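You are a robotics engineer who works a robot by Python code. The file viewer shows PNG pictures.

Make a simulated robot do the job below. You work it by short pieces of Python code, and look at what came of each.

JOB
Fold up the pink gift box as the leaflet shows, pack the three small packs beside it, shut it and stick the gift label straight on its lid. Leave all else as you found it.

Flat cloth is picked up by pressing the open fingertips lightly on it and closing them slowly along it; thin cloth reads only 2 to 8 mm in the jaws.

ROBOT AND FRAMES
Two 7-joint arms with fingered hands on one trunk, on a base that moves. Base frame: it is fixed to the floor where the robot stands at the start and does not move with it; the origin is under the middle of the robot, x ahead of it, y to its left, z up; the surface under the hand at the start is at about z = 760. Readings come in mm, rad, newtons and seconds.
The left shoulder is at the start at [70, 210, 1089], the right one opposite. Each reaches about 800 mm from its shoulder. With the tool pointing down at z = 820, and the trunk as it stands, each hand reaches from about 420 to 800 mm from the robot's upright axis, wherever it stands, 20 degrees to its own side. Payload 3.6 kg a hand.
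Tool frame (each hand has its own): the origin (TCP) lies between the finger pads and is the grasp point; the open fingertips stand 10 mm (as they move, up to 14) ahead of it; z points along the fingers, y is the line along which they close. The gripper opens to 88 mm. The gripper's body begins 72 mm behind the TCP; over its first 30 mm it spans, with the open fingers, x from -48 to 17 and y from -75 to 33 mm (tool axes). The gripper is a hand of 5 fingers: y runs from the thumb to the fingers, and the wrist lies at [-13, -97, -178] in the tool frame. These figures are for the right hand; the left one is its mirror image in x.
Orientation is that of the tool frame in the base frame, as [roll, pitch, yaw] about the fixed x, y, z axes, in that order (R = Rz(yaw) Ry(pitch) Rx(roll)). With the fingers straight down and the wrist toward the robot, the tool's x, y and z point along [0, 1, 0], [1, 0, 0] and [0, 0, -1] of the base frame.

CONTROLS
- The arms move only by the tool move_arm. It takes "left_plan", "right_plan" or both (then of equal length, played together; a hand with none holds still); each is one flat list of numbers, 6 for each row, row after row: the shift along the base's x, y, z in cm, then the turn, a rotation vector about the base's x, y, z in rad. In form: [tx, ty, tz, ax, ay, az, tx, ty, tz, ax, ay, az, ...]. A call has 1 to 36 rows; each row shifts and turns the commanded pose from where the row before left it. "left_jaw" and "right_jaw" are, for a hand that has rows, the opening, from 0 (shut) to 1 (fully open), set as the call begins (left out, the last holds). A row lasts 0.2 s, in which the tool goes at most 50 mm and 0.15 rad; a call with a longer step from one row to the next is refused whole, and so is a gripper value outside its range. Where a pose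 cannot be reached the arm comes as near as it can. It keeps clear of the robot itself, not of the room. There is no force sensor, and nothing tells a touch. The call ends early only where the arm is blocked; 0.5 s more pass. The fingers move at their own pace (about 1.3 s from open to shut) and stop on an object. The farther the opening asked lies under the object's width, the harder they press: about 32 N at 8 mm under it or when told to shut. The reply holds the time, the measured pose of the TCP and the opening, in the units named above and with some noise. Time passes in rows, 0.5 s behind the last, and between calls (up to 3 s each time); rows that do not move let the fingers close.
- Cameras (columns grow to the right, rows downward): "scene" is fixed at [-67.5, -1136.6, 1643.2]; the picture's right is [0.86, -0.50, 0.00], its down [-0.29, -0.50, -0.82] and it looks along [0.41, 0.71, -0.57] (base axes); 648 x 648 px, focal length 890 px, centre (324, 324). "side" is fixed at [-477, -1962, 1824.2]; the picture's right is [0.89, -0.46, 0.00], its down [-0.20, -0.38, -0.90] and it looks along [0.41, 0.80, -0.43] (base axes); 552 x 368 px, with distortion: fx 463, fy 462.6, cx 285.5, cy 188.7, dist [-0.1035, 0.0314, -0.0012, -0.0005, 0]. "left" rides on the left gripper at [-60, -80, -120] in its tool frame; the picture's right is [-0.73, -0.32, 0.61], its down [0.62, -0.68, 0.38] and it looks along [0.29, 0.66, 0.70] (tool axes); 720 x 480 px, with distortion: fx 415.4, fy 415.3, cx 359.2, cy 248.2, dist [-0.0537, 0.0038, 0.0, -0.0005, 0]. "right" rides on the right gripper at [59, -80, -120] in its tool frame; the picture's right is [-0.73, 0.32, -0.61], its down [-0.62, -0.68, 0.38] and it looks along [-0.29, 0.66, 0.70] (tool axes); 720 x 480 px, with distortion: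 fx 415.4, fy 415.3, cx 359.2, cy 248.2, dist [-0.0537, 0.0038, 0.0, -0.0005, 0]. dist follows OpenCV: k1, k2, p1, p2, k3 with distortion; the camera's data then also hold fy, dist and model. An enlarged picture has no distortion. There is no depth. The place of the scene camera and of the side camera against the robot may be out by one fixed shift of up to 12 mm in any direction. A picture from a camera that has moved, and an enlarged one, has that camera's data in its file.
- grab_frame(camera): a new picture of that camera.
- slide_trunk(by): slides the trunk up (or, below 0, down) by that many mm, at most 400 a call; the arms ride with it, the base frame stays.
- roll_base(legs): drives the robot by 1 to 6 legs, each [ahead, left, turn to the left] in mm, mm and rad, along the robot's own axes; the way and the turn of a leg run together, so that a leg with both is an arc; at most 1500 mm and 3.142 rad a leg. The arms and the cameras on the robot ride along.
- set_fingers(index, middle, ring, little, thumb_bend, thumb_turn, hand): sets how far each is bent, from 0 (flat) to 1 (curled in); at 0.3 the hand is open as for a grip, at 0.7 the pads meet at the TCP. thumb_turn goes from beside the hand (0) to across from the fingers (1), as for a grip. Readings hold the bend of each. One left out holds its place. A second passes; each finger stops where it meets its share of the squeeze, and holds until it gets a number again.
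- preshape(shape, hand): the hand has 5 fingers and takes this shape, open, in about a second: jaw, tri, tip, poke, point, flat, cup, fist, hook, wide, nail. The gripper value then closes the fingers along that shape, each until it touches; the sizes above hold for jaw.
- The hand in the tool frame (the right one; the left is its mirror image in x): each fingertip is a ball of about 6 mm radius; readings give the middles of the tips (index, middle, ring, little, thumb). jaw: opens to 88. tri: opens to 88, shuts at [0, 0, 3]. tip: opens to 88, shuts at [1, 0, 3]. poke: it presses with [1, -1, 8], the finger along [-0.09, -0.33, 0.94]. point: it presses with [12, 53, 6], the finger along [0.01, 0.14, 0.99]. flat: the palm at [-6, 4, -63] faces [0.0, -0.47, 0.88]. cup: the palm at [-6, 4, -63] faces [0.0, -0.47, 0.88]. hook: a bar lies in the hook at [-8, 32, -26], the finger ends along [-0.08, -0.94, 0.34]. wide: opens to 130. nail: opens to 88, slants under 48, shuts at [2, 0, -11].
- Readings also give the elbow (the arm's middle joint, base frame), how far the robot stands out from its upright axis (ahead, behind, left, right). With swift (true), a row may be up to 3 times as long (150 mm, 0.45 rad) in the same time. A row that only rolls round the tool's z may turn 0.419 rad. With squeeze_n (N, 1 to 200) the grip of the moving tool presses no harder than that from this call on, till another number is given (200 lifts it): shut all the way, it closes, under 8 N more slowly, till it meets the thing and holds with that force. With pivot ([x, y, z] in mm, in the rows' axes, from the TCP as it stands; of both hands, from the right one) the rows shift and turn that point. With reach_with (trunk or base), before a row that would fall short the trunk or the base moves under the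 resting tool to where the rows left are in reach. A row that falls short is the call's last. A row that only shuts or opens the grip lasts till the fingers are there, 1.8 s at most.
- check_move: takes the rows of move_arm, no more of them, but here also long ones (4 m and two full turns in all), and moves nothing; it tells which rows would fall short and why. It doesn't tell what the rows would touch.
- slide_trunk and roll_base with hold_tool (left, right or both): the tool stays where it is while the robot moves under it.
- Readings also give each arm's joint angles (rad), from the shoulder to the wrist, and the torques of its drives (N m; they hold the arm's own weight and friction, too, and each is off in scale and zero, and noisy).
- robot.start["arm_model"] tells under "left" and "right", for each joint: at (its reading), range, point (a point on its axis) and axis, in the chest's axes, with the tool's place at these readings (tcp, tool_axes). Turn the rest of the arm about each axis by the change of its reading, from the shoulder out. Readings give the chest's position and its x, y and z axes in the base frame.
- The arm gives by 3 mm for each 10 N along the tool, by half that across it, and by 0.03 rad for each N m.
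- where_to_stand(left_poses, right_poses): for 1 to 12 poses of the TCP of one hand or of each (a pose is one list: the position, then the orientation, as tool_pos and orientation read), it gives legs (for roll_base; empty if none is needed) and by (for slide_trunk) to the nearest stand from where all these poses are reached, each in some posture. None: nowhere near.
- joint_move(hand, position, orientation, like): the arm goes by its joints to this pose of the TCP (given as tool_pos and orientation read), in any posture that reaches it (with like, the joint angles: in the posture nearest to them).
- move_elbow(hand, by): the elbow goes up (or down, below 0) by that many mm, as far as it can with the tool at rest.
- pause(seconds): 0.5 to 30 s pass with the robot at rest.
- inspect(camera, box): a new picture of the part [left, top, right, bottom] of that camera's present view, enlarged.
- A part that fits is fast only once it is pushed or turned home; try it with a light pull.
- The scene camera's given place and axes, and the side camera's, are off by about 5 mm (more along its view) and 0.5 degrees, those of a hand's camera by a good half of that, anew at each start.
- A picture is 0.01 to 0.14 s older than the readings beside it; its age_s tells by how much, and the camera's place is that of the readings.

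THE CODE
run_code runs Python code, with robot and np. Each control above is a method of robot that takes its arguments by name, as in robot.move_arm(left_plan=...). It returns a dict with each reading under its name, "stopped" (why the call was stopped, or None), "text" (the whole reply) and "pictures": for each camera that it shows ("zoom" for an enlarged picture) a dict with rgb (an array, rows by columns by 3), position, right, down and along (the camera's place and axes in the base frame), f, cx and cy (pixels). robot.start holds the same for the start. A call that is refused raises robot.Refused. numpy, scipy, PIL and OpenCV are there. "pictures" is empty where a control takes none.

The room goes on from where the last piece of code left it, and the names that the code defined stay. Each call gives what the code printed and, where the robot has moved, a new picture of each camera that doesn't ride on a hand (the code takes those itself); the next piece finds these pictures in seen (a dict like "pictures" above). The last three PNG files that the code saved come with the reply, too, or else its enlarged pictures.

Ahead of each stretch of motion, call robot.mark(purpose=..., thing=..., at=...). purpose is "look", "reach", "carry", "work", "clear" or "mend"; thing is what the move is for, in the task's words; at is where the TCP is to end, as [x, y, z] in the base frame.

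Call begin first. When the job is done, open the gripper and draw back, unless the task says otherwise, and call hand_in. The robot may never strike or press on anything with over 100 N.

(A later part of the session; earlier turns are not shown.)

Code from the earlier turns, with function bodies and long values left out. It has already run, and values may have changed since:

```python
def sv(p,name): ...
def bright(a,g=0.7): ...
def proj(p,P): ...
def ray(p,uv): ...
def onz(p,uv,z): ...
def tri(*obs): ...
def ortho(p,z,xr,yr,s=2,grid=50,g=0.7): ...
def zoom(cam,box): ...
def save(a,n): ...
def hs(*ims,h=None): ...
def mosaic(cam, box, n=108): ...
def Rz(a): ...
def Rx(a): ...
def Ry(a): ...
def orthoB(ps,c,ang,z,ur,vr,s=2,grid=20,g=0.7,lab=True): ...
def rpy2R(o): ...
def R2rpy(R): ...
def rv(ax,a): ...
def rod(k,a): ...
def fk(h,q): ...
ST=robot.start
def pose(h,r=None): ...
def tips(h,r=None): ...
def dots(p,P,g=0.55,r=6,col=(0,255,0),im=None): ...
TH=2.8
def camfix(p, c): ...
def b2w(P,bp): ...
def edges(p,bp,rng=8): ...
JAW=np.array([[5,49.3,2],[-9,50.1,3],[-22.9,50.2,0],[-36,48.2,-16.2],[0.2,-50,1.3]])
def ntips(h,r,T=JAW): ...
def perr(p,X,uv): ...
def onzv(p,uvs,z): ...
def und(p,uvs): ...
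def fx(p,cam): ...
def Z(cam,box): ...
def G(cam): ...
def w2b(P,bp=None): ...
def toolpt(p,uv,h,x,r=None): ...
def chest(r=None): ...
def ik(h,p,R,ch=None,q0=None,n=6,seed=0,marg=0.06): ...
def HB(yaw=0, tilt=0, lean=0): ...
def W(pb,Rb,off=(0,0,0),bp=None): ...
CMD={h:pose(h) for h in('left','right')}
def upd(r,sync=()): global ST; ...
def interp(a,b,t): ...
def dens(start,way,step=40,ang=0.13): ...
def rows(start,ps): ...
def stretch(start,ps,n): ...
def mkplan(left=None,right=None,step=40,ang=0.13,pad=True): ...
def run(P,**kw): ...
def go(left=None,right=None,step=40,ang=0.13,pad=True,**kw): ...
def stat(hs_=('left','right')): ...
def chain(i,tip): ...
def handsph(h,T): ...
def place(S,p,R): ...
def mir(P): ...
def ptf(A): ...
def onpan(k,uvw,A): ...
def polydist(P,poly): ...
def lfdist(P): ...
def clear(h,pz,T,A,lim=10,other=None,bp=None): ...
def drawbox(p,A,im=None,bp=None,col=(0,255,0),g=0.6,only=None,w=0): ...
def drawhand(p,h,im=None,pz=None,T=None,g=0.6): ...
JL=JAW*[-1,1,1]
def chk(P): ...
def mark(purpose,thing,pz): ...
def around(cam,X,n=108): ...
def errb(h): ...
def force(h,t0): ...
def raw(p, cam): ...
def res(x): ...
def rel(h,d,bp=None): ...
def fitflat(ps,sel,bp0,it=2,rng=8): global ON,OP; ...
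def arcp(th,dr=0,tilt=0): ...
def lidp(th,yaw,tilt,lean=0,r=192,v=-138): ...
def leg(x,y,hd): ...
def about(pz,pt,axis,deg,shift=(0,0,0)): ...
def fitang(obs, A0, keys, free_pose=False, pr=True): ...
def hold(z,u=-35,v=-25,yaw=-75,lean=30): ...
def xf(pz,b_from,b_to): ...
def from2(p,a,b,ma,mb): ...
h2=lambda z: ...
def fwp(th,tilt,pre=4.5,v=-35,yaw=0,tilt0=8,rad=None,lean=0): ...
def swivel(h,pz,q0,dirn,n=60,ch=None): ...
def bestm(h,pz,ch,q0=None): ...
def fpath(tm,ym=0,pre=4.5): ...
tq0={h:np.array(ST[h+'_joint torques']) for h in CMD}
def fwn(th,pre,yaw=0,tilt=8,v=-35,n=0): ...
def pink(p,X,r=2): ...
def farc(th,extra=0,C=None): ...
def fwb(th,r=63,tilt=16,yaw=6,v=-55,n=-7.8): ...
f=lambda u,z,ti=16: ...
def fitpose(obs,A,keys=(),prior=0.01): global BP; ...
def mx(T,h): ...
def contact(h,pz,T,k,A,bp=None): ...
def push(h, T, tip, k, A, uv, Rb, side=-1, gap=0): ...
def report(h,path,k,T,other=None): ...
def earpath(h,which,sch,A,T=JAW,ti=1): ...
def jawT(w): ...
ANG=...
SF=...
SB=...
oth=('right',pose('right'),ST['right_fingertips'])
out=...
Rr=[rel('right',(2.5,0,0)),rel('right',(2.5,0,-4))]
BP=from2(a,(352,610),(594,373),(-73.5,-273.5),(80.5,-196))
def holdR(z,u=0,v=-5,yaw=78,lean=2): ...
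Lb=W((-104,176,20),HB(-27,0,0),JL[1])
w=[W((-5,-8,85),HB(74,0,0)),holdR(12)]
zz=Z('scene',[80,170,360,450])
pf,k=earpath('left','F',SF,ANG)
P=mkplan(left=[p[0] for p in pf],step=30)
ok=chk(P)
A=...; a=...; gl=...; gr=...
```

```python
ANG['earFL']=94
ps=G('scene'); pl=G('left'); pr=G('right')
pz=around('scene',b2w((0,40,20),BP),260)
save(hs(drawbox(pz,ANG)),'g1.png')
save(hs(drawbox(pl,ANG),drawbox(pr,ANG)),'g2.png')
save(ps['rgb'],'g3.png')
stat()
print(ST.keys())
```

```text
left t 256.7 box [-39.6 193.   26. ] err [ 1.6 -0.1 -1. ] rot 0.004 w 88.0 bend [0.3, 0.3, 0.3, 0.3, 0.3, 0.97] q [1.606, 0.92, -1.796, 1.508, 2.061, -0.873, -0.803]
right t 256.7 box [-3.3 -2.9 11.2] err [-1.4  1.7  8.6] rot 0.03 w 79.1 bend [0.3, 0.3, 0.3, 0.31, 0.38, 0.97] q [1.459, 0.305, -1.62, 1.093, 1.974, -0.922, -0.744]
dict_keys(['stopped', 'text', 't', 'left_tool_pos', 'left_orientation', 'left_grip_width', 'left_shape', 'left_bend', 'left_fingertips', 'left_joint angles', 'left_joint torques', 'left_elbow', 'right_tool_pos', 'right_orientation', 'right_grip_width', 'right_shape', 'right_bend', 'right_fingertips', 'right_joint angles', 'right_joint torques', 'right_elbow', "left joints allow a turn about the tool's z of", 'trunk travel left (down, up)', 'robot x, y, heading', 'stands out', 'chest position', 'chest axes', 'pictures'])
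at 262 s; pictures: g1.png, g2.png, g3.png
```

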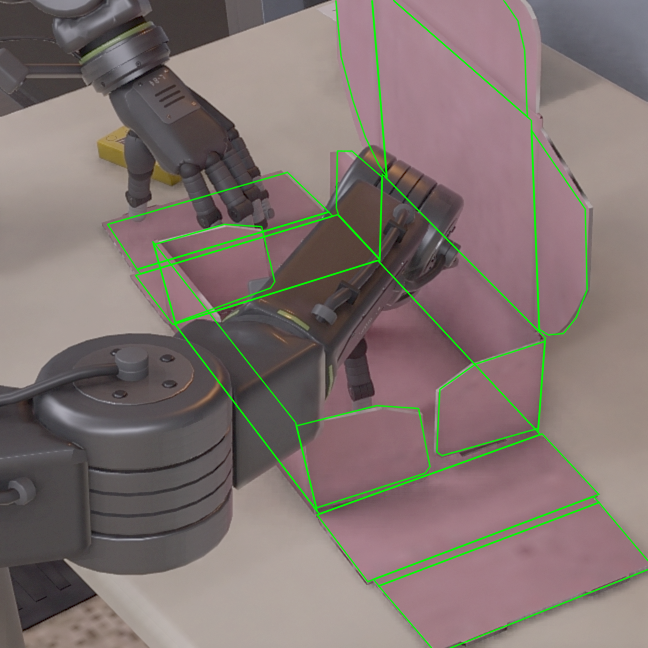

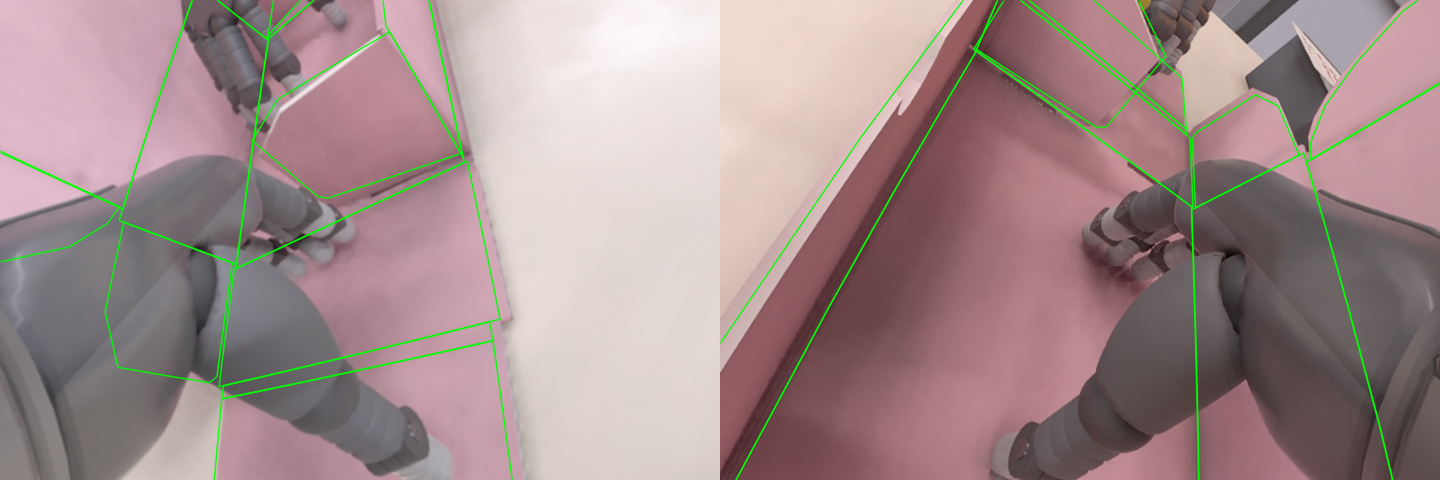

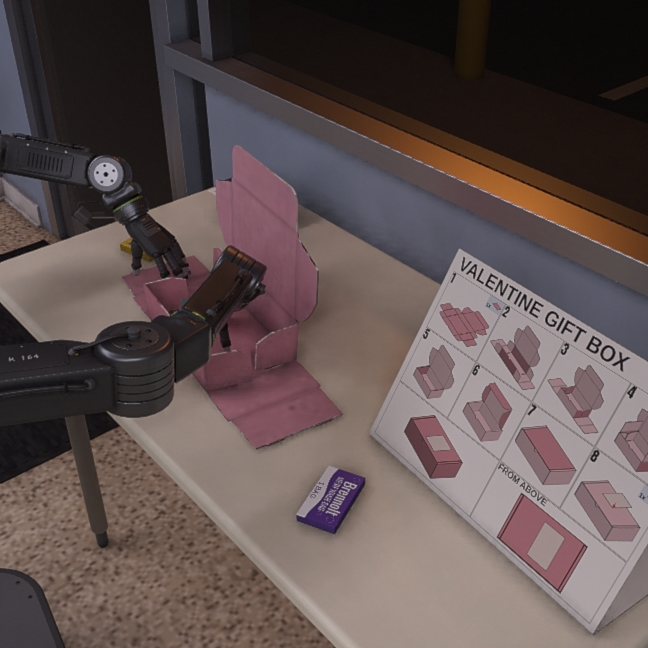

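```python
z1=around('scene',b2w((-60,230,2),BP),108)
z2=around('scene',b2w((-20,-230,2),BP),170)
z3=around('scene',b2w((80,200,40),BP),108)
save(drawbox(z1,ANG,w=1.4),'g1.png'); save(drawbox(z2,ANG,w=1.4),'g2.png'); save(drawbox(z3,ANG),'g3.png')
```

```text
at 265 s; pictures: g1.png, g2.png, g3.png
```

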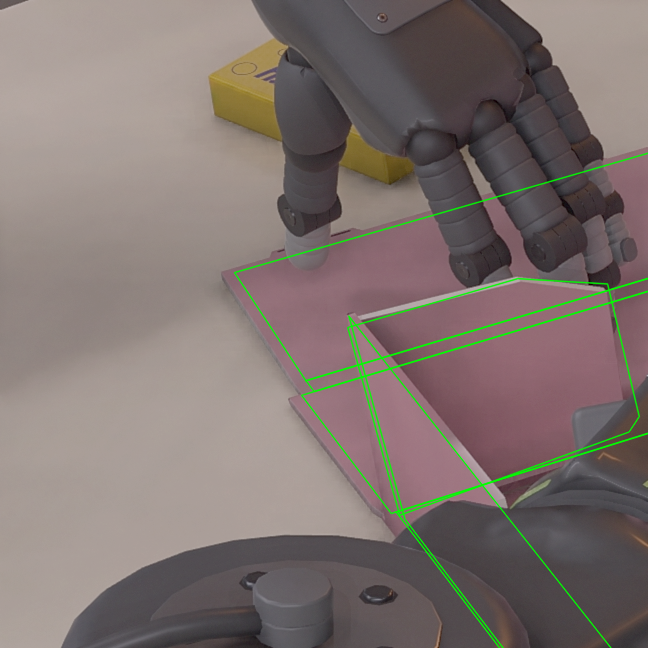

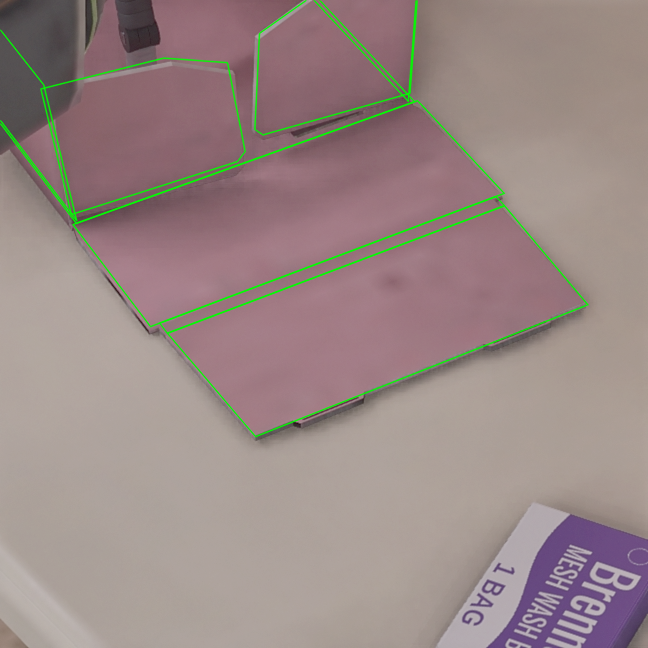

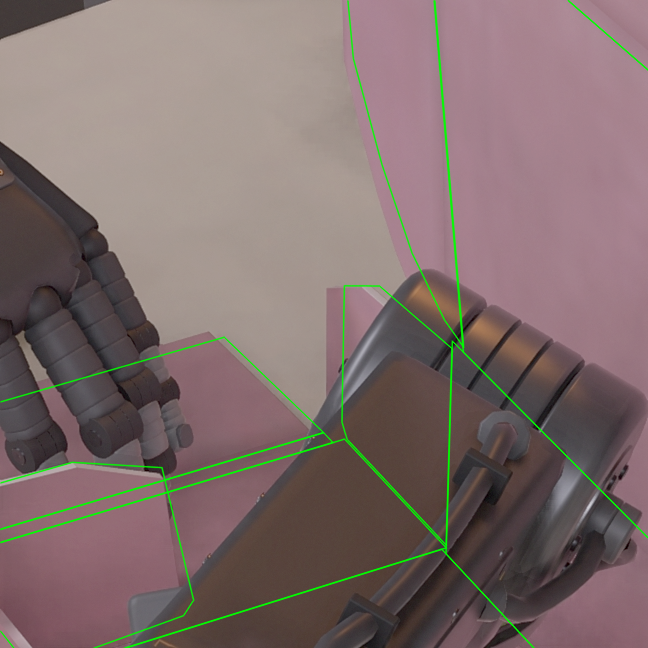

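```python
obs=[(z1,'inL',(-73.5,273.5,1.4),(222,273)),(z1,'outL',(-80.5,196,1.4),(290,398)),(z3,'inL',(73.5,273.5,1.4),(210,333)),
(z2,'inR',(-73.5,-273.5,1.4),(256,436)),(z2,'inR',(73.5,-273.5,1.4),(587,304)),(z2,'outR',(-80.5,-196,1.4),(150,328))]
fitpose(obs,ANG)
print(BP)
pb,k=earpath('left','B',SB,ANG)
report('left',pb,k,JL,other=None)
for q in pb: print(type(q), len(q))
```

```text
dpose [-1.9  0.9] 0.45 {} [ 0.   0.9  0.2  0.1  0.2  0.7 -0.   0.  -0.2 -0.6 -0.2 -0.5]
[385.099  10.667   0.004 759.945]
0 idx2 [103. 182.  -7.] {} [ 45. 190.  46.]
15 idx2 [102. 181.  -7.] {} [ 29. 190.  47.]
32 idx2 [102. 181.  -7.] {} [ 12. 187.  48.]
50 idx0 [136. 183.  -9.] {} [ -5. 183.  47.]
68 idx0 [135. 188.  -9.] {} [-17. 177.  45.]
86 idx0 [134. 193.  -9.] {} [-22. 165.  41.]
104 mid0 [137. 175.  -9.] {} [-16. 151.  37.]
120 mid1 [112. 174.  -8.] {} [ -6. 143.  33.]
135 ring1 [117. 161.  -8.] {} [  5. 136.  30.]
<class 'tuple'> 2
<class 'tuple'> 2
<class 'tuple'> 2
<class 'tuple'> 2
<class 'tuple'> 2
<class 'tuple'> 2
<class 'tuple'> 2
<class 'tuple'> 2
<class 'tuple'> 2
at 265 s; pictures: none, as the robot has not moved
```

```python
app=[W((25,226,42),HB(-40,-12,-4),JL[1]),W((80,232,32),HB(-12,-22,-8),JL[1]),W((100,212,24),HB(-2,-25,-8),JL[1])]
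path=dens(pose('left'),app+[pb[0]],step=25)
oth=('right',pose('right'),JAW)
for q in path:
    th=w2b(q[0]+q[1]@JL[4])
    print(np.round(w2b(q[0])),'thumb',np.round(th),clear('left',q,JL,ANG,lim=10,other=oth))
report('left',pb,k,JL,other=oth)
P=mkplan(left=app+[(p[0],p[1],22) for p in pb],step=40)
print(len(P['left_plan'])//6, chk(P))
```

```text
Traceback (most recent call last):
  File "code87", line 2, in <module>
    path=dens(pose('left'),app+[pb[0]],step=25)
  File "code15", line 16, in dens
    n=max(1,int(np.ceil(max(np.linalg.norm(b[0]-a[0])/st,Rot.from_matrix(b[1]@a[1].T).magnitude()/ang)-1e-6)))
                                           ~~~~^~~~~
ValueError: setting an array element with a sequence. The requested array has an inhomogeneous shape after 2 dimensions. The detected shape was (2, 3) + inhomogeneous part.
at 265 s; pictures: none, as the robot has not moved
```

```python
print(pb[0]); print(k)
```

```text
((array([429.258, 200.773, 805.919]), array([[-0.004,  0.907, -0.422],
       [ 0.99 , -0.055, -0.128],
       [-0.139, -0.419, -0.897]])), {'back': 84.0857927117604, 'lid': 6.25415694034334, 'front': 84, 'earFR': 79.92726157846428, 'earBR': 88.46576555953978, 'earFL': 94, 'earBL': 0})
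earBL
at 265 s; pictures: none, as the robot has not moved
```

```python
path=dens(pose('left'),app+[pb[0][0]],step=25)
oth=('right',pose('right'),JAW)
for q in path:
    th=w2b(q[0]+q[1]@JL[4])
    print(np.round(w2b(q[0])),'thumb',np.round(th),clear('left',q,JL,ANG,lim=10,other=oth))
report('left',pb,k,JL,other=oth)
P=mkplan(left=app+[(p[0][0],p[0][1],22) for p in pb],step=40)
print(len(P['left_plan'])//6, chk(P))
for p in pb: print(np.round(w2b(p[0][0]+p[0][1]@JL[4])))
```

```text
[-32. 204.  32.] thumb [-55. 248.  33.] {}
[-29. 216.  38.] thumb [-56. 258.  41.] {}
[-25. 228.  44.] thumb [-56. 266.  49.] {}
[-21. 239.  50.] thumb [-55. 275.  57.] {}
[-17. 251.  56.] thumb [-55. 283.  65.] {}
[ -4. 247.  56.] thumb [-45. 274.  67.] {}
[  9. 243.  55.] thumb [-34. 266.  68.] {}
[ 22. 239.  55.] thumb [-23. 257.  70.] {}
[ 34. 236.  55.] thumb [-11. 248.  72.] {}
[ 45. 222.  52.] thumb [ -1. 230.  70.] {'earBL': ('idx2', 7.4)}
[ 56. 208.  49.] thumb [ 10. 212.  69.] {}
[ 45. 190.  46.] thumb [ -1. 192.  66.] {'earBL': ('idx2', 0.0)}
0 idx2 [103. 182.  -7.] {} [ 45. 190.  46.]
15 idx2 [102. 181.  -7.] {} [ 29. 190.  47.]
32 idx2 [102. 181.  -7.] {} [ 12. 187.  48.]
50 idx0 [136. 183.  -9.] {} [ -5. 183.  47.]
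68 idx0 [135. 188.  -9.] {} [-17. 177.  45.]
86 idx0 [134. 193.  -9.] {} [-22. 165.  41.]
104 mid0 [137. 175.  -9.] {} [-16. 151.  37.]
120 mid1 [112. 174.  -8.] {} [ -6. 143.  33.]
135 ring1 [117. 161.  -8.] {} [  5. 136.  30.]
Traceback (most recent call last):
  File "code89", line 8, in <module>
    print(len(P['left_plan'])//6, chk(P))
              ~^^^^^^^^^^^^^
KeyError: 'left_plan'
at 265 s; pictures: none, as the robot has not moved
```

```python
print(P.keys() if isinstance(P,dict) else type(P))
print(chk(P))
for p in pb: print(np.round(w2b(p[0][0]+p[0][1]@JL[4])),np.round(w2b(p[0][0]+p[0][1]@JL[1])))
```

```text
dict_keys(['left'])
every row is in reach
True
[ -1. 192.  66.] [ 89. 196.  21.]
[-16. 193.  67.] [ 74. 194.  23.]
[-34. 194.  67.] [ 57. 189.  24.]
[-51. 194.  64.] [ 41. 181.  26.]
[-62. 195.  58.] [ 29. 167.  27.]
[-63. 192.  50.] [ 23. 145.  28.]
[-50. 188.  42.] [ 24. 121.  28.]
[-32. 185.  34.] [ 28. 105.  27.]
[-15. 181.  28.] [34. 94. 27.]
at 267 s; pictures: scene, side
```

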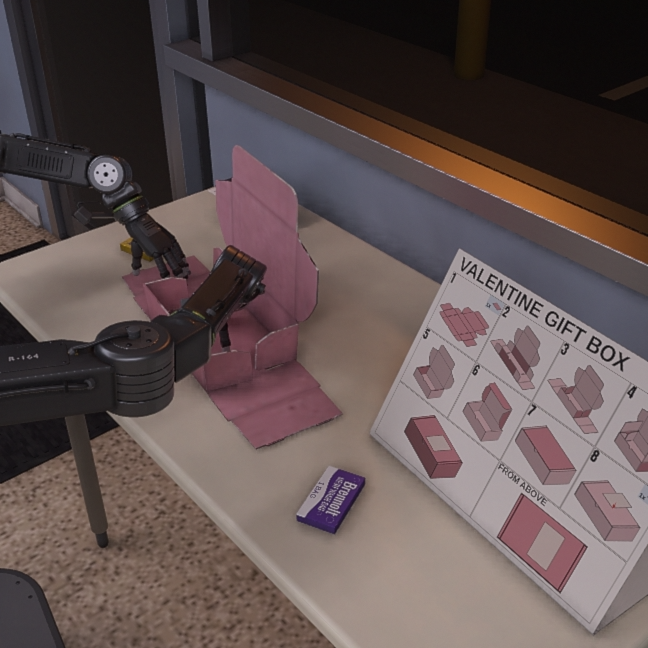

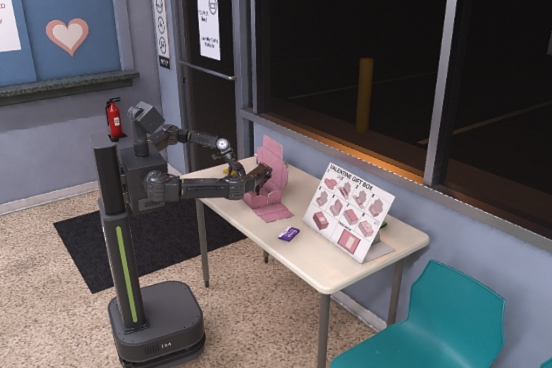

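```python
mark('reach','back-left ear of the gift box',pb[0][0])
go(left=app+[(pb[0][0][0],pb[0][0][1],22)])
stat(('left',))
pl=G('left'); pr=G('right')
save(hs(drawbox(pl,ANG),drawbox(pr,ANG)),'g2.png')
save(drawbox(around('scene',b2w((80,170,40),BP),140),ANG),'g1.png')
```

```text
left t 270.5 box [ 45.2 189.   44.8] err [ 0.2 -0.9 -1.2] rot 0.003 w 88.0 bend [0.3, 0.3, 0.3, 0.3, 0.3, 0.97] q [1.765, 0.485, -2.054, 0.949, 1.995, -1.114, 0.391]
left t 270.5 box [ 45.2 189.   44.8] err [ 0.2 -0.9 -1.2] rot 0.003 w 88.0 bend [0.3, 0.3, 0.3, 0.3, 0.3, 0.97] q [1.765, 0.485, -2.054, 0.949, 1.995, -1.114, 0.391]
at 273 s; pictures: scene, side, g2.png, g1.png
```

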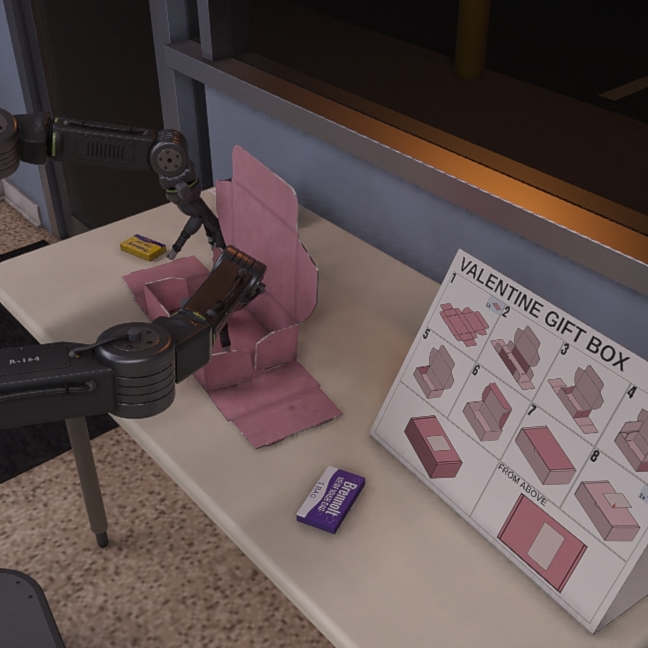

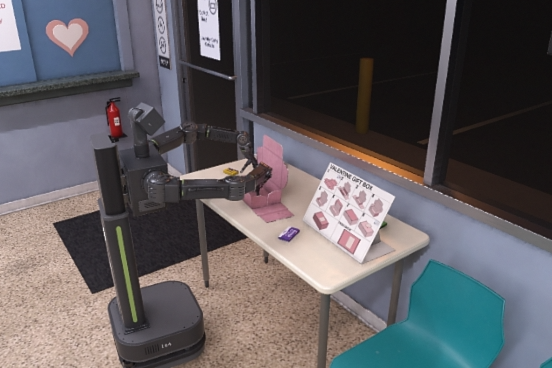

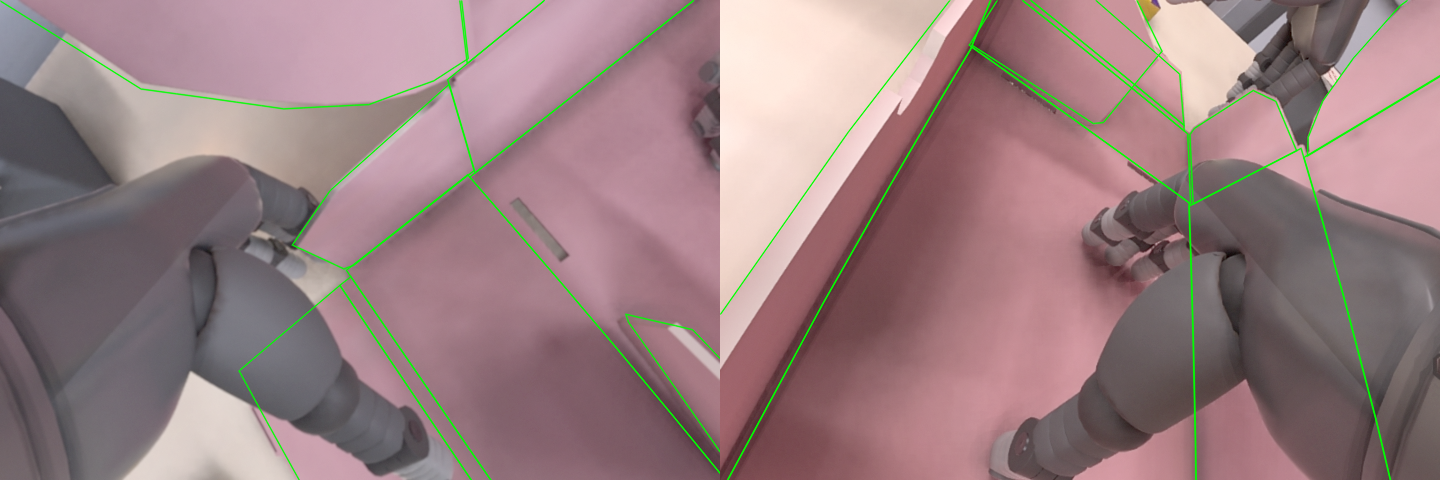

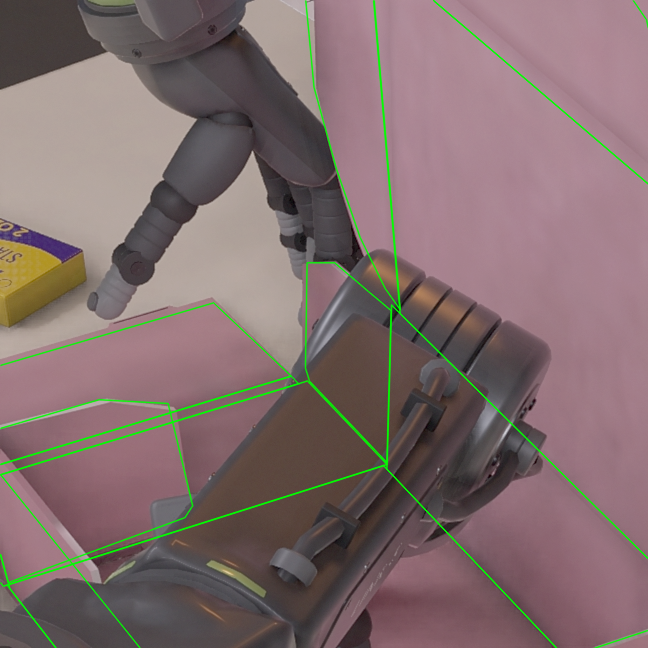

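```python
mark('work','back-left ear of the gift box',pb[-1][0][0])
go(left=[(p[0][0],p[0][1],22) for p in pb[1:]])
A=dict(pb[-1][1])
pl=G('left'); pr=G('right')
save(hs(drawbox(pl,A),drawbox(pr,A)),'g2.png')
save(drawbox(around('scene',b2w((0,100,40),BP),200),A),'g1.png')
```

```text
Traceback (most recent call last):
  File "code92", line 1, in <module>
    mark('work','back-left ear of the gift box',pb[-1][0][0])
    ~~~~^^^^^^^^^^^^^^^^^^^^^^^^^^^^^^^^^^^^^^^^^^^^^^^^^^^^^
  File "code19", line 2, in mark
    def mark(purpose,thing,pz): robot.mark(purpose=purpose,thing=thing,at=[round(float(v),1) for v in pz[0]])
                                                                                                      ~~^^^
TypeError: 'numpy.float64' object is not iterable
at 273 s; pictures: none, as the robot has not moved
```

```python
mark('work','back-left ear of the gift box',pb[-1][0])
go(left=[(p[0][0],p[0][1],22) for p in pb[1:]])
A=dict(pb[-1][1])
pl=G('left'); pr=G('right')
save(hs(drawbox(pl,A),drawbox(pr,A)),'g2.png')
save(drawbox(around('scene',b2w((0,100,40),BP),200),A),'g1.png')
```

```text
left t 276.3 box [  5.9 135.3  29.1] err [ 0.7 -0.4 -0.7] rot 0.005 w 86.1 bend [0.32, 0.31, 0.3, 0.33, 0.3, 0.97] q [1.621, 0.707, -1.794, 1.328, 2.073, -0.862, -0.719]
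at 278 s; pictures: scene, side, g2.png, g1.png
```

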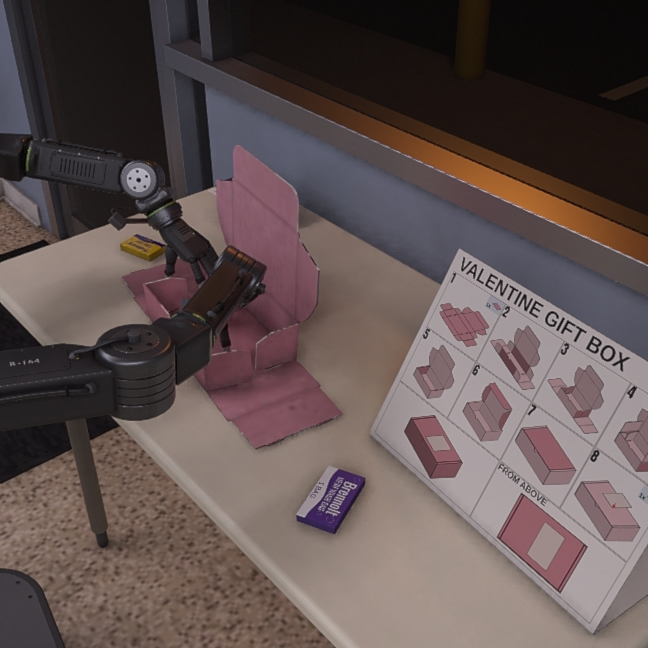

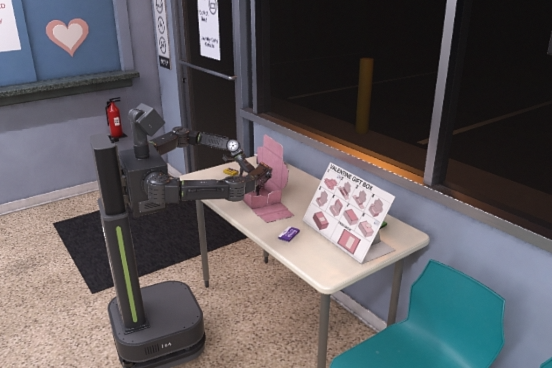

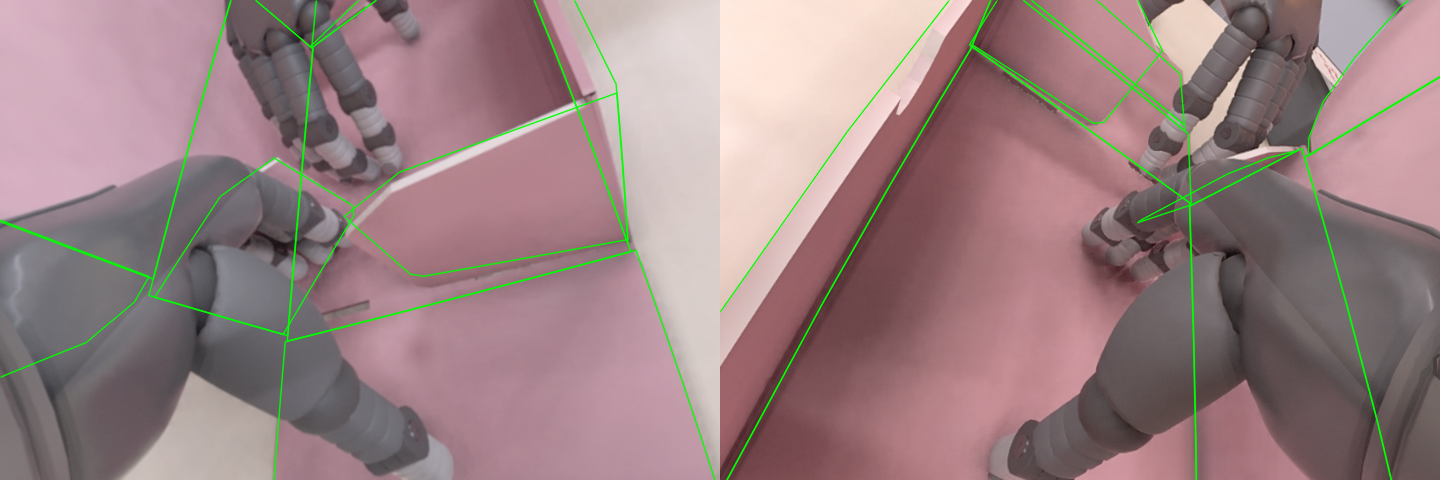

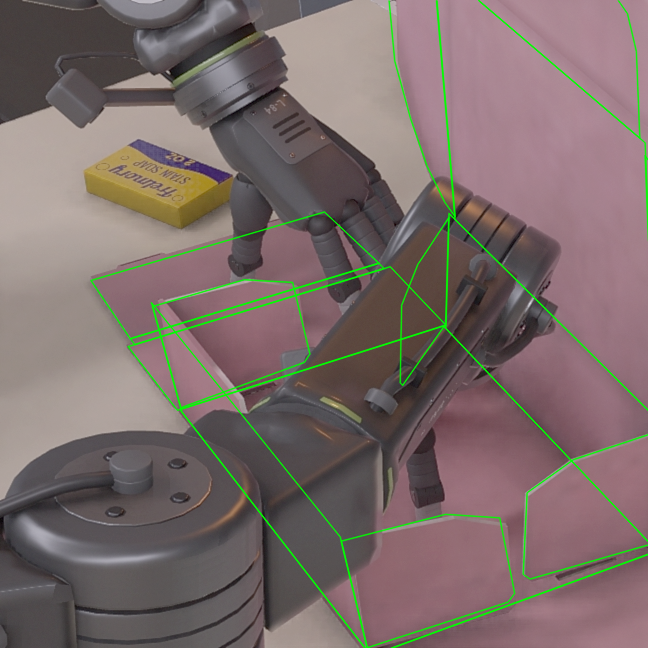

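```python
ANG['earBL']=93; ANG['earFL']=89
FL0=np.array([[-8,86,-18],[9,89,-15],[25,86,-18],[41,75,-26],[-35,0,-40.]])  # first guess, read later
ret=[(pb[-2][0][0],pb[-2][0][1],22),W((8,150,32),HB(-50,0,0))+(22,),W((-5,180,62),HB(-52,0,0)),W((-70,275,75),HB(-55,0,0)),W((-130,356,45),HB(-55,0,0))]
print(type(W((0,0,0),HB())),len(W((0,0,0),HB())))
P=mkplan(left=ret,step=45); print(len(P['left']),chk(P))
A=dict(ANG); A['earBL']=100
for q in dens(pose('left'),ret,step=25):
    print(np.round(w2b(q[0])),clear('left',q,JL,A,lim=8,other=oth))
# reach of later poses
ch=None
for nm,pz in [('shovel0',W((-85,290,10),HB(-55,0,0),FL0[1])),('shovel1',W((-50,245,10),HB(-55,0,0),FL0[1])),('up45',W((-30,215,85),HB(-75,0,0),FL0[1])),('up90',W((-15,130,125),HB(-90,10,0),FL0[1])),
  ('jaw90',W((-5,130,122),HB(-90,30,0),JL[1])),('phi90',W((-14,99.5,63),HB(-90,35,0))),('phi120',W((-14,101,45),HB(-90,24,0))),('end',W((-14,119,27),HB(-90,0,0)))]:
    print(nm,np.round(w2b(pz[0])),bestm('left',pz,None))
```

```text
<class 'tuple'> 2
every row is in reach
11 True
[  0. 139.  31.] {'earBL': ('ring0', -8.0)}
[ -6. 143.  33.] {'earBL': ('ring0', -8.6)}
[  1. 146.  32.] {'earBL': ('idx1', -8.5)}
[  8. 150.  32.] {'earBL': ('mid1', -8.5)}
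[  2. 165.  47.] {'earBL': ('idx2', 6.1)}
[ -5. 180.  62.] {}
[-18. 199.  65.] {}
[-31. 218.  67.] {}
[-44. 237.  70.] {}
[-57. 256.  72.] {}
[-70. 275.  75.] {}
[-82. 291.  69.] {}
[-94. 307.  63.] {}
[-106.  324.   57.] {}
[-118.  340.   51.] {}
[-130.  356.   45.] {}
shovel0 [-143.  358.   -5.] (np.float64(0.56), 6, 1006)
shovel1 [-108.  313.   -5.] (np.float64(0.63), 3, 1010)
up45 [-62. 299.  70.] (np.float64(0.34), 6, 1063)
up90 [-24. 215.  95.] (np.float64(0.22), 6, 1085)
jaw90 [-14. 175. 100.] (np.float64(0.15), 6, 1037)
phi90 [-14. 100.  63.] (np.float64(0.31), 6, 1002)
phi120 [-14. 101.  45.] (np.float64(0.39), 6, 1028)
end [-14. 119.  27.] (np.float64(0.38), 6, 1033)
at 281 s; pictures: scene, side
```

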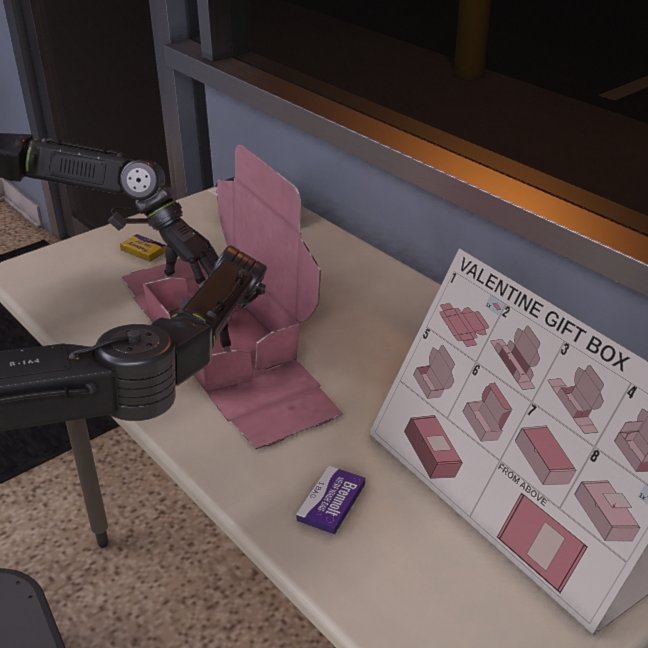

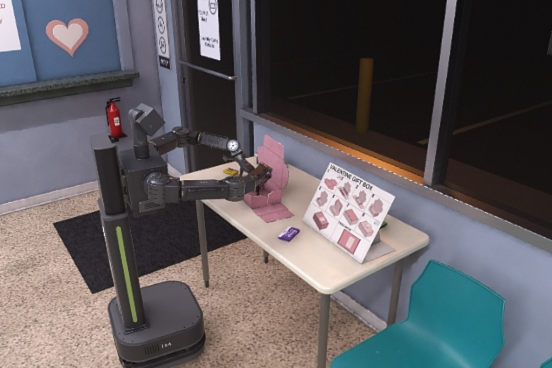

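```python
z2=around('scene',b2w((0,-120,40),BP),130)
save(drawbox(z2,ANG),'g1.png'); save(bright(z2['rgb']),'g2.png')
z3=around('scene',b2w((90,0,200),BP),260)
save(drawbox(z3,ANG),'g3.png')
```

```text
at 284 s; pictures: g1.png, g2.png, g3.png
```

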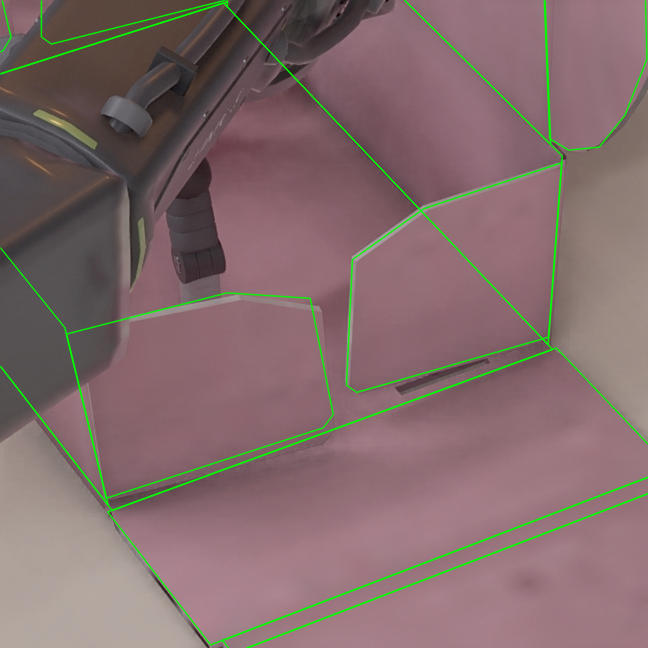

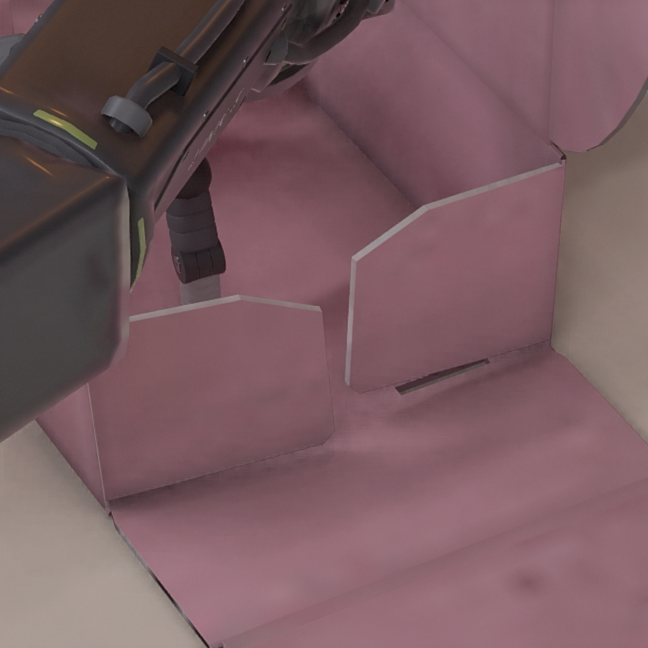

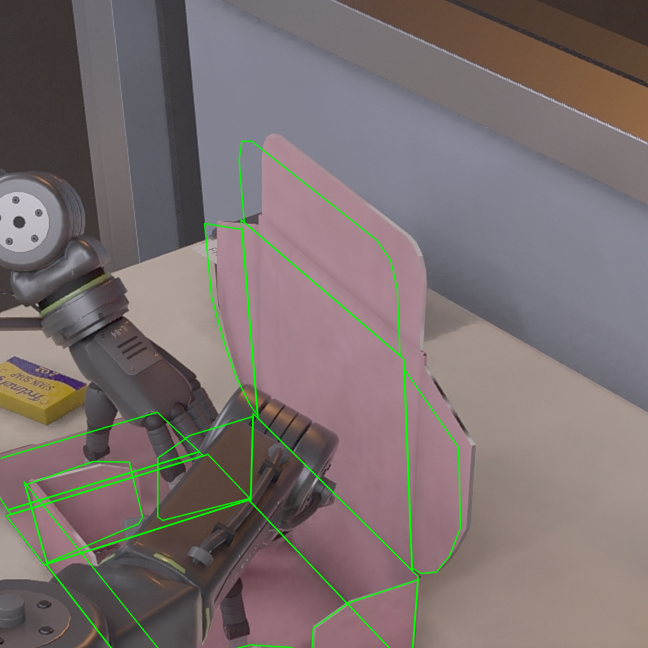

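```python
obs=[(z2,'earFR',(-134,-195,0),(320,308)),(z2,'earFR',(-146,-170,0),(240,297)),(z2,'earFR',(-86,-195,-1.4),(333,434)),(z2,'earFR',(-82,-191,-1.4),(323,446)),
(z2,'earBR',(134,-195,0),(354,260)),(z2,'earBR',(146,-170,0),(425,207)),(z2,'earBR',(86,-195,0),(348,383)),(z2,'back',(152,-119.5,0),(563,158)),(z3,'flapR',(278,-175.5,0),(472,443)),(z3,'flapL',(278,175.5,0),(218,222))]
A1=fitang(obs,ANG,['front','back','lid','earFR','earBR']); print(A1)
```

```text
Traceback (most recent call last):
  File "code96", line 3, in <module>
    A1=fitang(obs,ANG,['front','back','lid','earFR','earBR']); print(A1)
  File "code41", line 11, in fitang
    s_=least_squares(f,np.r_[[A0.get(k,0) for k in keys],np.zeros(3 if free_pose else 0)])
  File "code41", line 10, in f
    return np.concatenate([perr(p,b2w(onpan(k,(*uv,0),A),bp),px) for p,k,uv,px in obs]+[(x[:len(keys)]-np.array([A0.get(k,0) for k in keys]))*0.01])
                                      ~~~~~^^^^^^^^^^^^^
  File "code16", line 54, in onpan
    R,t=ptf(A)[k]; return R@(np.array(uvw,float)+[0,0,TH/2])+t
                             ~~~~~~~~~~~~~~~~~~~^~~~~~~~~~~
ValueError: operands could not be broadcast together with shapes (4,) (3,)
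at 284 s; pictures: none, as the robot has not moved
```

```python
o2=[(a,b,c[:2],d) for a,b,c,d in obs]
A1=fitang(o2,ANG,['front','back','lid','earFR','earBR']); print(A1)
```

```text
{'front': np.float64(87.4), 'back': np.float64(83.7), 'lid': np.float64(2.4), 'earFR': np.float64(78.1), 'earBR': np.float64(88.3)} [] [ 1.1  0.6  0.4  0.5  1.7 -1.5  1.4 -1.3 -0.1 -0.4  0.1  0.3 -0.3  0.5  0.2 -0.7  0.5  0.2 -0.5 -0.9]
{'back': 83.74683270099487, 'lid': 2.378529112671237, 'front': 87.39560741420833, 'earFR': 78.12753506964974, 'earBR': 88.29150008708908, 'earFL': 89, 'earBL': 93}
at 284 s; pictures: none, as the robot has not moved
```

```python
ANG.update(A1)
pe=onpan('earFR',(-79-52,-119.5-34,0),ANG); print(pe)
Rp=HB(78,0,2)
rway=[W((-4,-6,25),Rp),W((-20,-50,84),Rp),W((pe[0]+2,pe[1]+8,86),Rp),W(pe,Rp)+(20,)]
for q in dens(pose('right'),rway,step=25):
    print(np.round(w2b(q[0])),clear('right',q,jawT(50),ANG,lim=8))
P1=mkplan(left=ret[:3],step=45)
mark('clear','back-left ear of the gift box',ret[2])
run(P1)
P2=mkplan(left=ret[3:],right=rway,step=45)
if chk(P2):
    mark('reach','front-right ear and left end flap of the gift box',W(pe,Rp))
    run(P2,right_jaw=0.5)
    r=robot.set_fingers(hand='left',index=0,middle=0,ring=0,little=0,thumb_bend=0,thumb_turn=0); upd(r)
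stat()
print(np.round(tips('left'),1))
pl=G('left'); pr=G('right')
save(hs(drawbox(pl,ANG),drawbox(pr,ANG)),'g2.png')
save(drawbox(around('scene',b2w((0,100,40),BP),260),ANG),'g1.png')
```

```text
[ -48.125 -126.495   54.858]
[-4. -6. 25.] {}
[ -8. -17.  40.] {}
[-12. -28.  54.] {}
[-16. -39.  69.] {}
[-20. -50.  84.] {}
[-29. -73.  85.] {}
[-37. -96.  85.] {'earFR': ('th2', 1.7)}
[ -46. -118.   86.] {}
[ -47. -122.   70.] {}
[ -48. -126.   55.] {}
left t 285.5 box [ -3.6 178.8  60.9] err [ 1.4 -1.2 -1.1] rot 0.002 w 87.0 bend [0.31, 0.3, 0.3, 0.32, 0.3, 0.97] q [1.751, 0.859, -1.885, 1.508, 1.934, -0.787, -0.387]
every row is in reach
left t 288.9 box [-130.2  355.2   43.9] err [-0.2 -0.8 -1.1] rot 0.004 w 87.0 bend [0.31, 0.3, 0.3, 0.32, 0.3, 0.97] q [1.778, 1.463, -1.897, 1.759, 2.028, -0.962, -0.824]
right t 288.9 box [ -49.3 -125.5   55.4] err [-1.2  1.   0.5] rot 0.001 w 43.4 bend [0.5, 0.5, 0.49, 0.5, 0.5, 1.0] q [1.541, 0.719, -1.593, 1.496, 1.984, -1.028, -0.716]
left t 290.3 box [-130.1  354.9   43.8] err [-0.1 -1.1 -1.2] rot 0.004 w 125.7 bend [0.12, 0.0, 0.0, 0.0, 0.1, 0.42] q [1.778, 1.463, -1.897, 1.759, 2.028, -0.962, -0.824]
right t 290.3 box [ -49.3 -125.5   55.3] err [-1.2  1.   0.4] rot 0.001 w 43.4 bend [0.5, 0.5, 0.49, 0.5, 0.5, 1.0] q [1.541, 0.719, -1.593, 1.496, 1.984, -1.028, -0.716]
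[[286.6 304.6 810.9]
 [311.9 298.3 817.1]
 [323.8 313.5 823.2]
 [326.5 339.6 833.7]
 [165.4 371.6 836.5]]
at 290 s; pictures: scene, side, g2.png, g1.png
```

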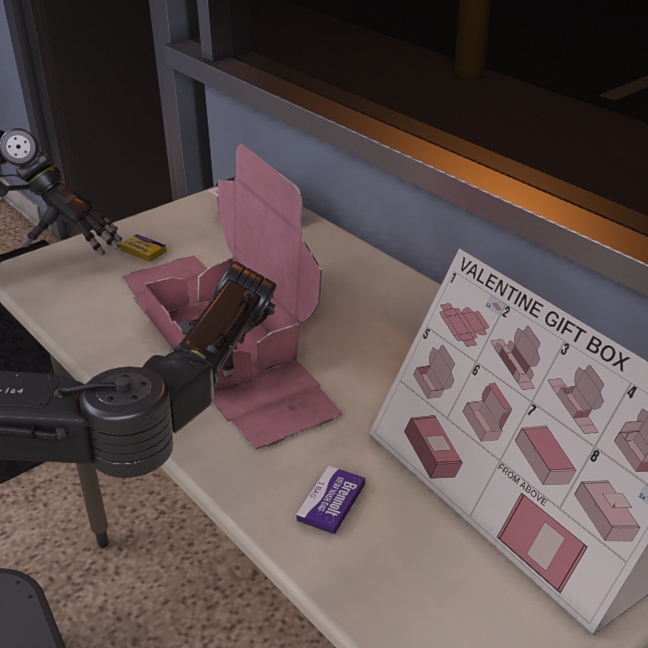

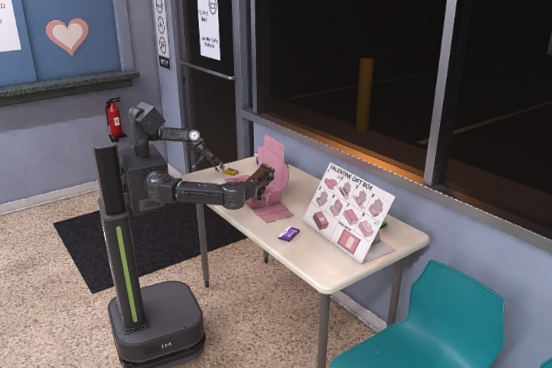

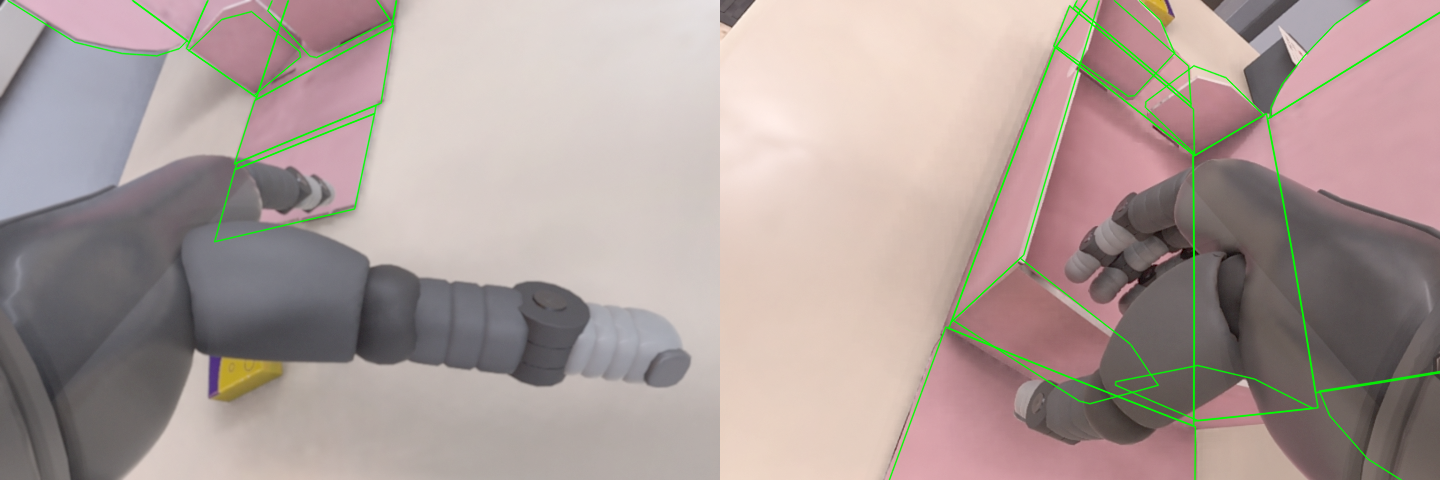

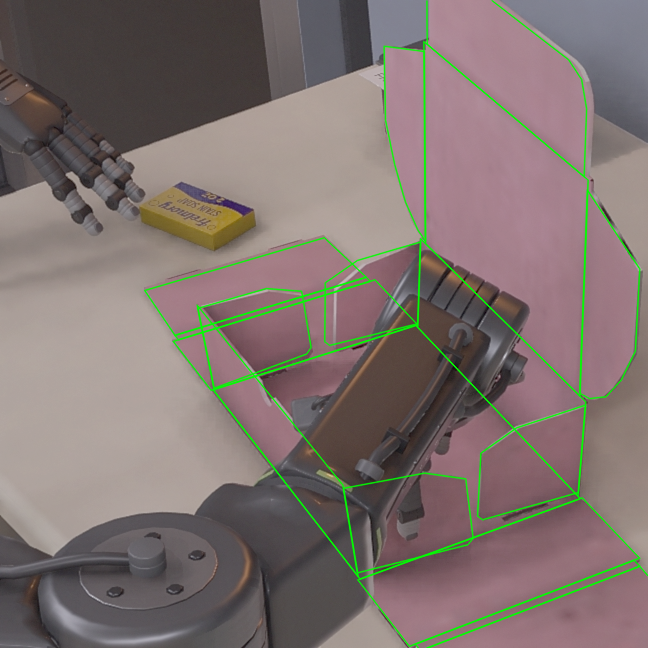

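```python
r=robot.grab_frame(camera='left'); print([k for k in r.keys()][:8])
if 'left_fingertips' in r: upd(r)
stat(('left',))
p,R=pose('left'); FLT=(tips('left')-p)@R; print(np.round(FLT,1))
ANG['earBL']=102; ANG['earFL']=87
```

```text
['stopped', 'text', 'taken', 'pictures']
left t 290.3 box [-130.1  354.9   43.8] err [-0.1 -1.1 -1.2] rot 0.004 w 125.7 bend [0.12, 0.0, 0.0, 0.0, 0.1, 0.42] q [1.778, 1.463, -1.897, 1.759, 2.028, -0.962, -0.824]
[[ -8.1  68.4  -7.4]
 [  8.9  88.2 -13.6]
 [ 27.4  82.7 -19.8]
 [ 44.7  62.9 -30.3]
 [-68.1 -56.5 -32.5]]
at 290 s; pictures: none, as the robot has not moved
```

```python
mark('work','tip the gift box up by its front-right ear',W(pe,Rp))
r=robot.move_arm(right_plan=[0]*6,right_jaw=0,squeeze_n=14); upd(r); stat(('right',))
p,R=pose('left'); FLT=(tips('left')-p)@R; print(np.round(FLT,1))
R0=CMD['right']; 
piv=b2w((80,0,0),BP); axv=b2w((0,1,0),BP)-b2w((0,0,0),BP)
up=[about(R0,piv,axv,d) for d in (2,5,8,11,14)]
print(np.round(w2b(up[-1][0])))
sh0=W((-88,292,10),HB(-55,0,0),FLT[1])
print('tips',np.round([w2b(sh0[0]+sh0[1]@t) for t in FLT]))
P=mkplan(left=[sh0+(12,)],right=up,step=45)
print(len(P['left']),len(P['right']))
if w2b(up[-1][0])[2]>70 and ST['right_grip_width']<8 and min(w2b(sh0[0]+sh0[1]@t)[2] for t in FLT)>8 and chk(P):
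    run(P)
pl=G('left'); pr=G('right')
save(hs(drawbox(pl,ANG),drawbox(pr,ANG)),'g2.png')
save(drawbox(around('scene',b2w((0,100,40),BP),260),ANG),'g1.png')
```

```text
right t 292.6 box [ -49.3 -125.6   55.1] err [-1.2  0.9  0.2] rot 0.003 w 0.2 bend [0.7, 0.71, 0.71, 0.72, 0.67, 1.0] q [1.541, 0.719, -1.593, 1.496, 1.984, -1.028, -0.716]
[[-10.   79.9 -18.8]
 [  9.3  87.8 -15.2]
 [ 27.9  81.4 -17.6]
 [ 44.5  64.3 -30.2]
 [-90.  -38.6 -76. ]]
[-203. -127.  200.]
tips [[-108.  287.   14.]
 [ -88.  292.   10.]
 [ -76.  308.   12.]
 [ -73.  331.   25.]
 [-242.  339.   71.]]
9 9
every row is in reach
left t 295.1 box [-145.9  359.2   -6.1] err [ 0.   0.6 -0.9] rot 0.004 w 139.2 bend [0.0, 0.0, 0.0, 0.0, 0.0, 0.06] q [1.689, 1.496, -1.922, 1.789, 2.025, -0.867, -0.883]
right t 295.1 box [-205.1 -125.6  202.6] err [-1.7  1.6  2.4] rot 0.005 w 0.2 bend [0.69, 0.71, 0.72, 0.72, 0.69, 1.0] q [1.838, 0.929, -1.477, 1.936, 2.244, -1.299, -0.244]
at 295 s; pictures: scene, side, g2.png, g1.png
```

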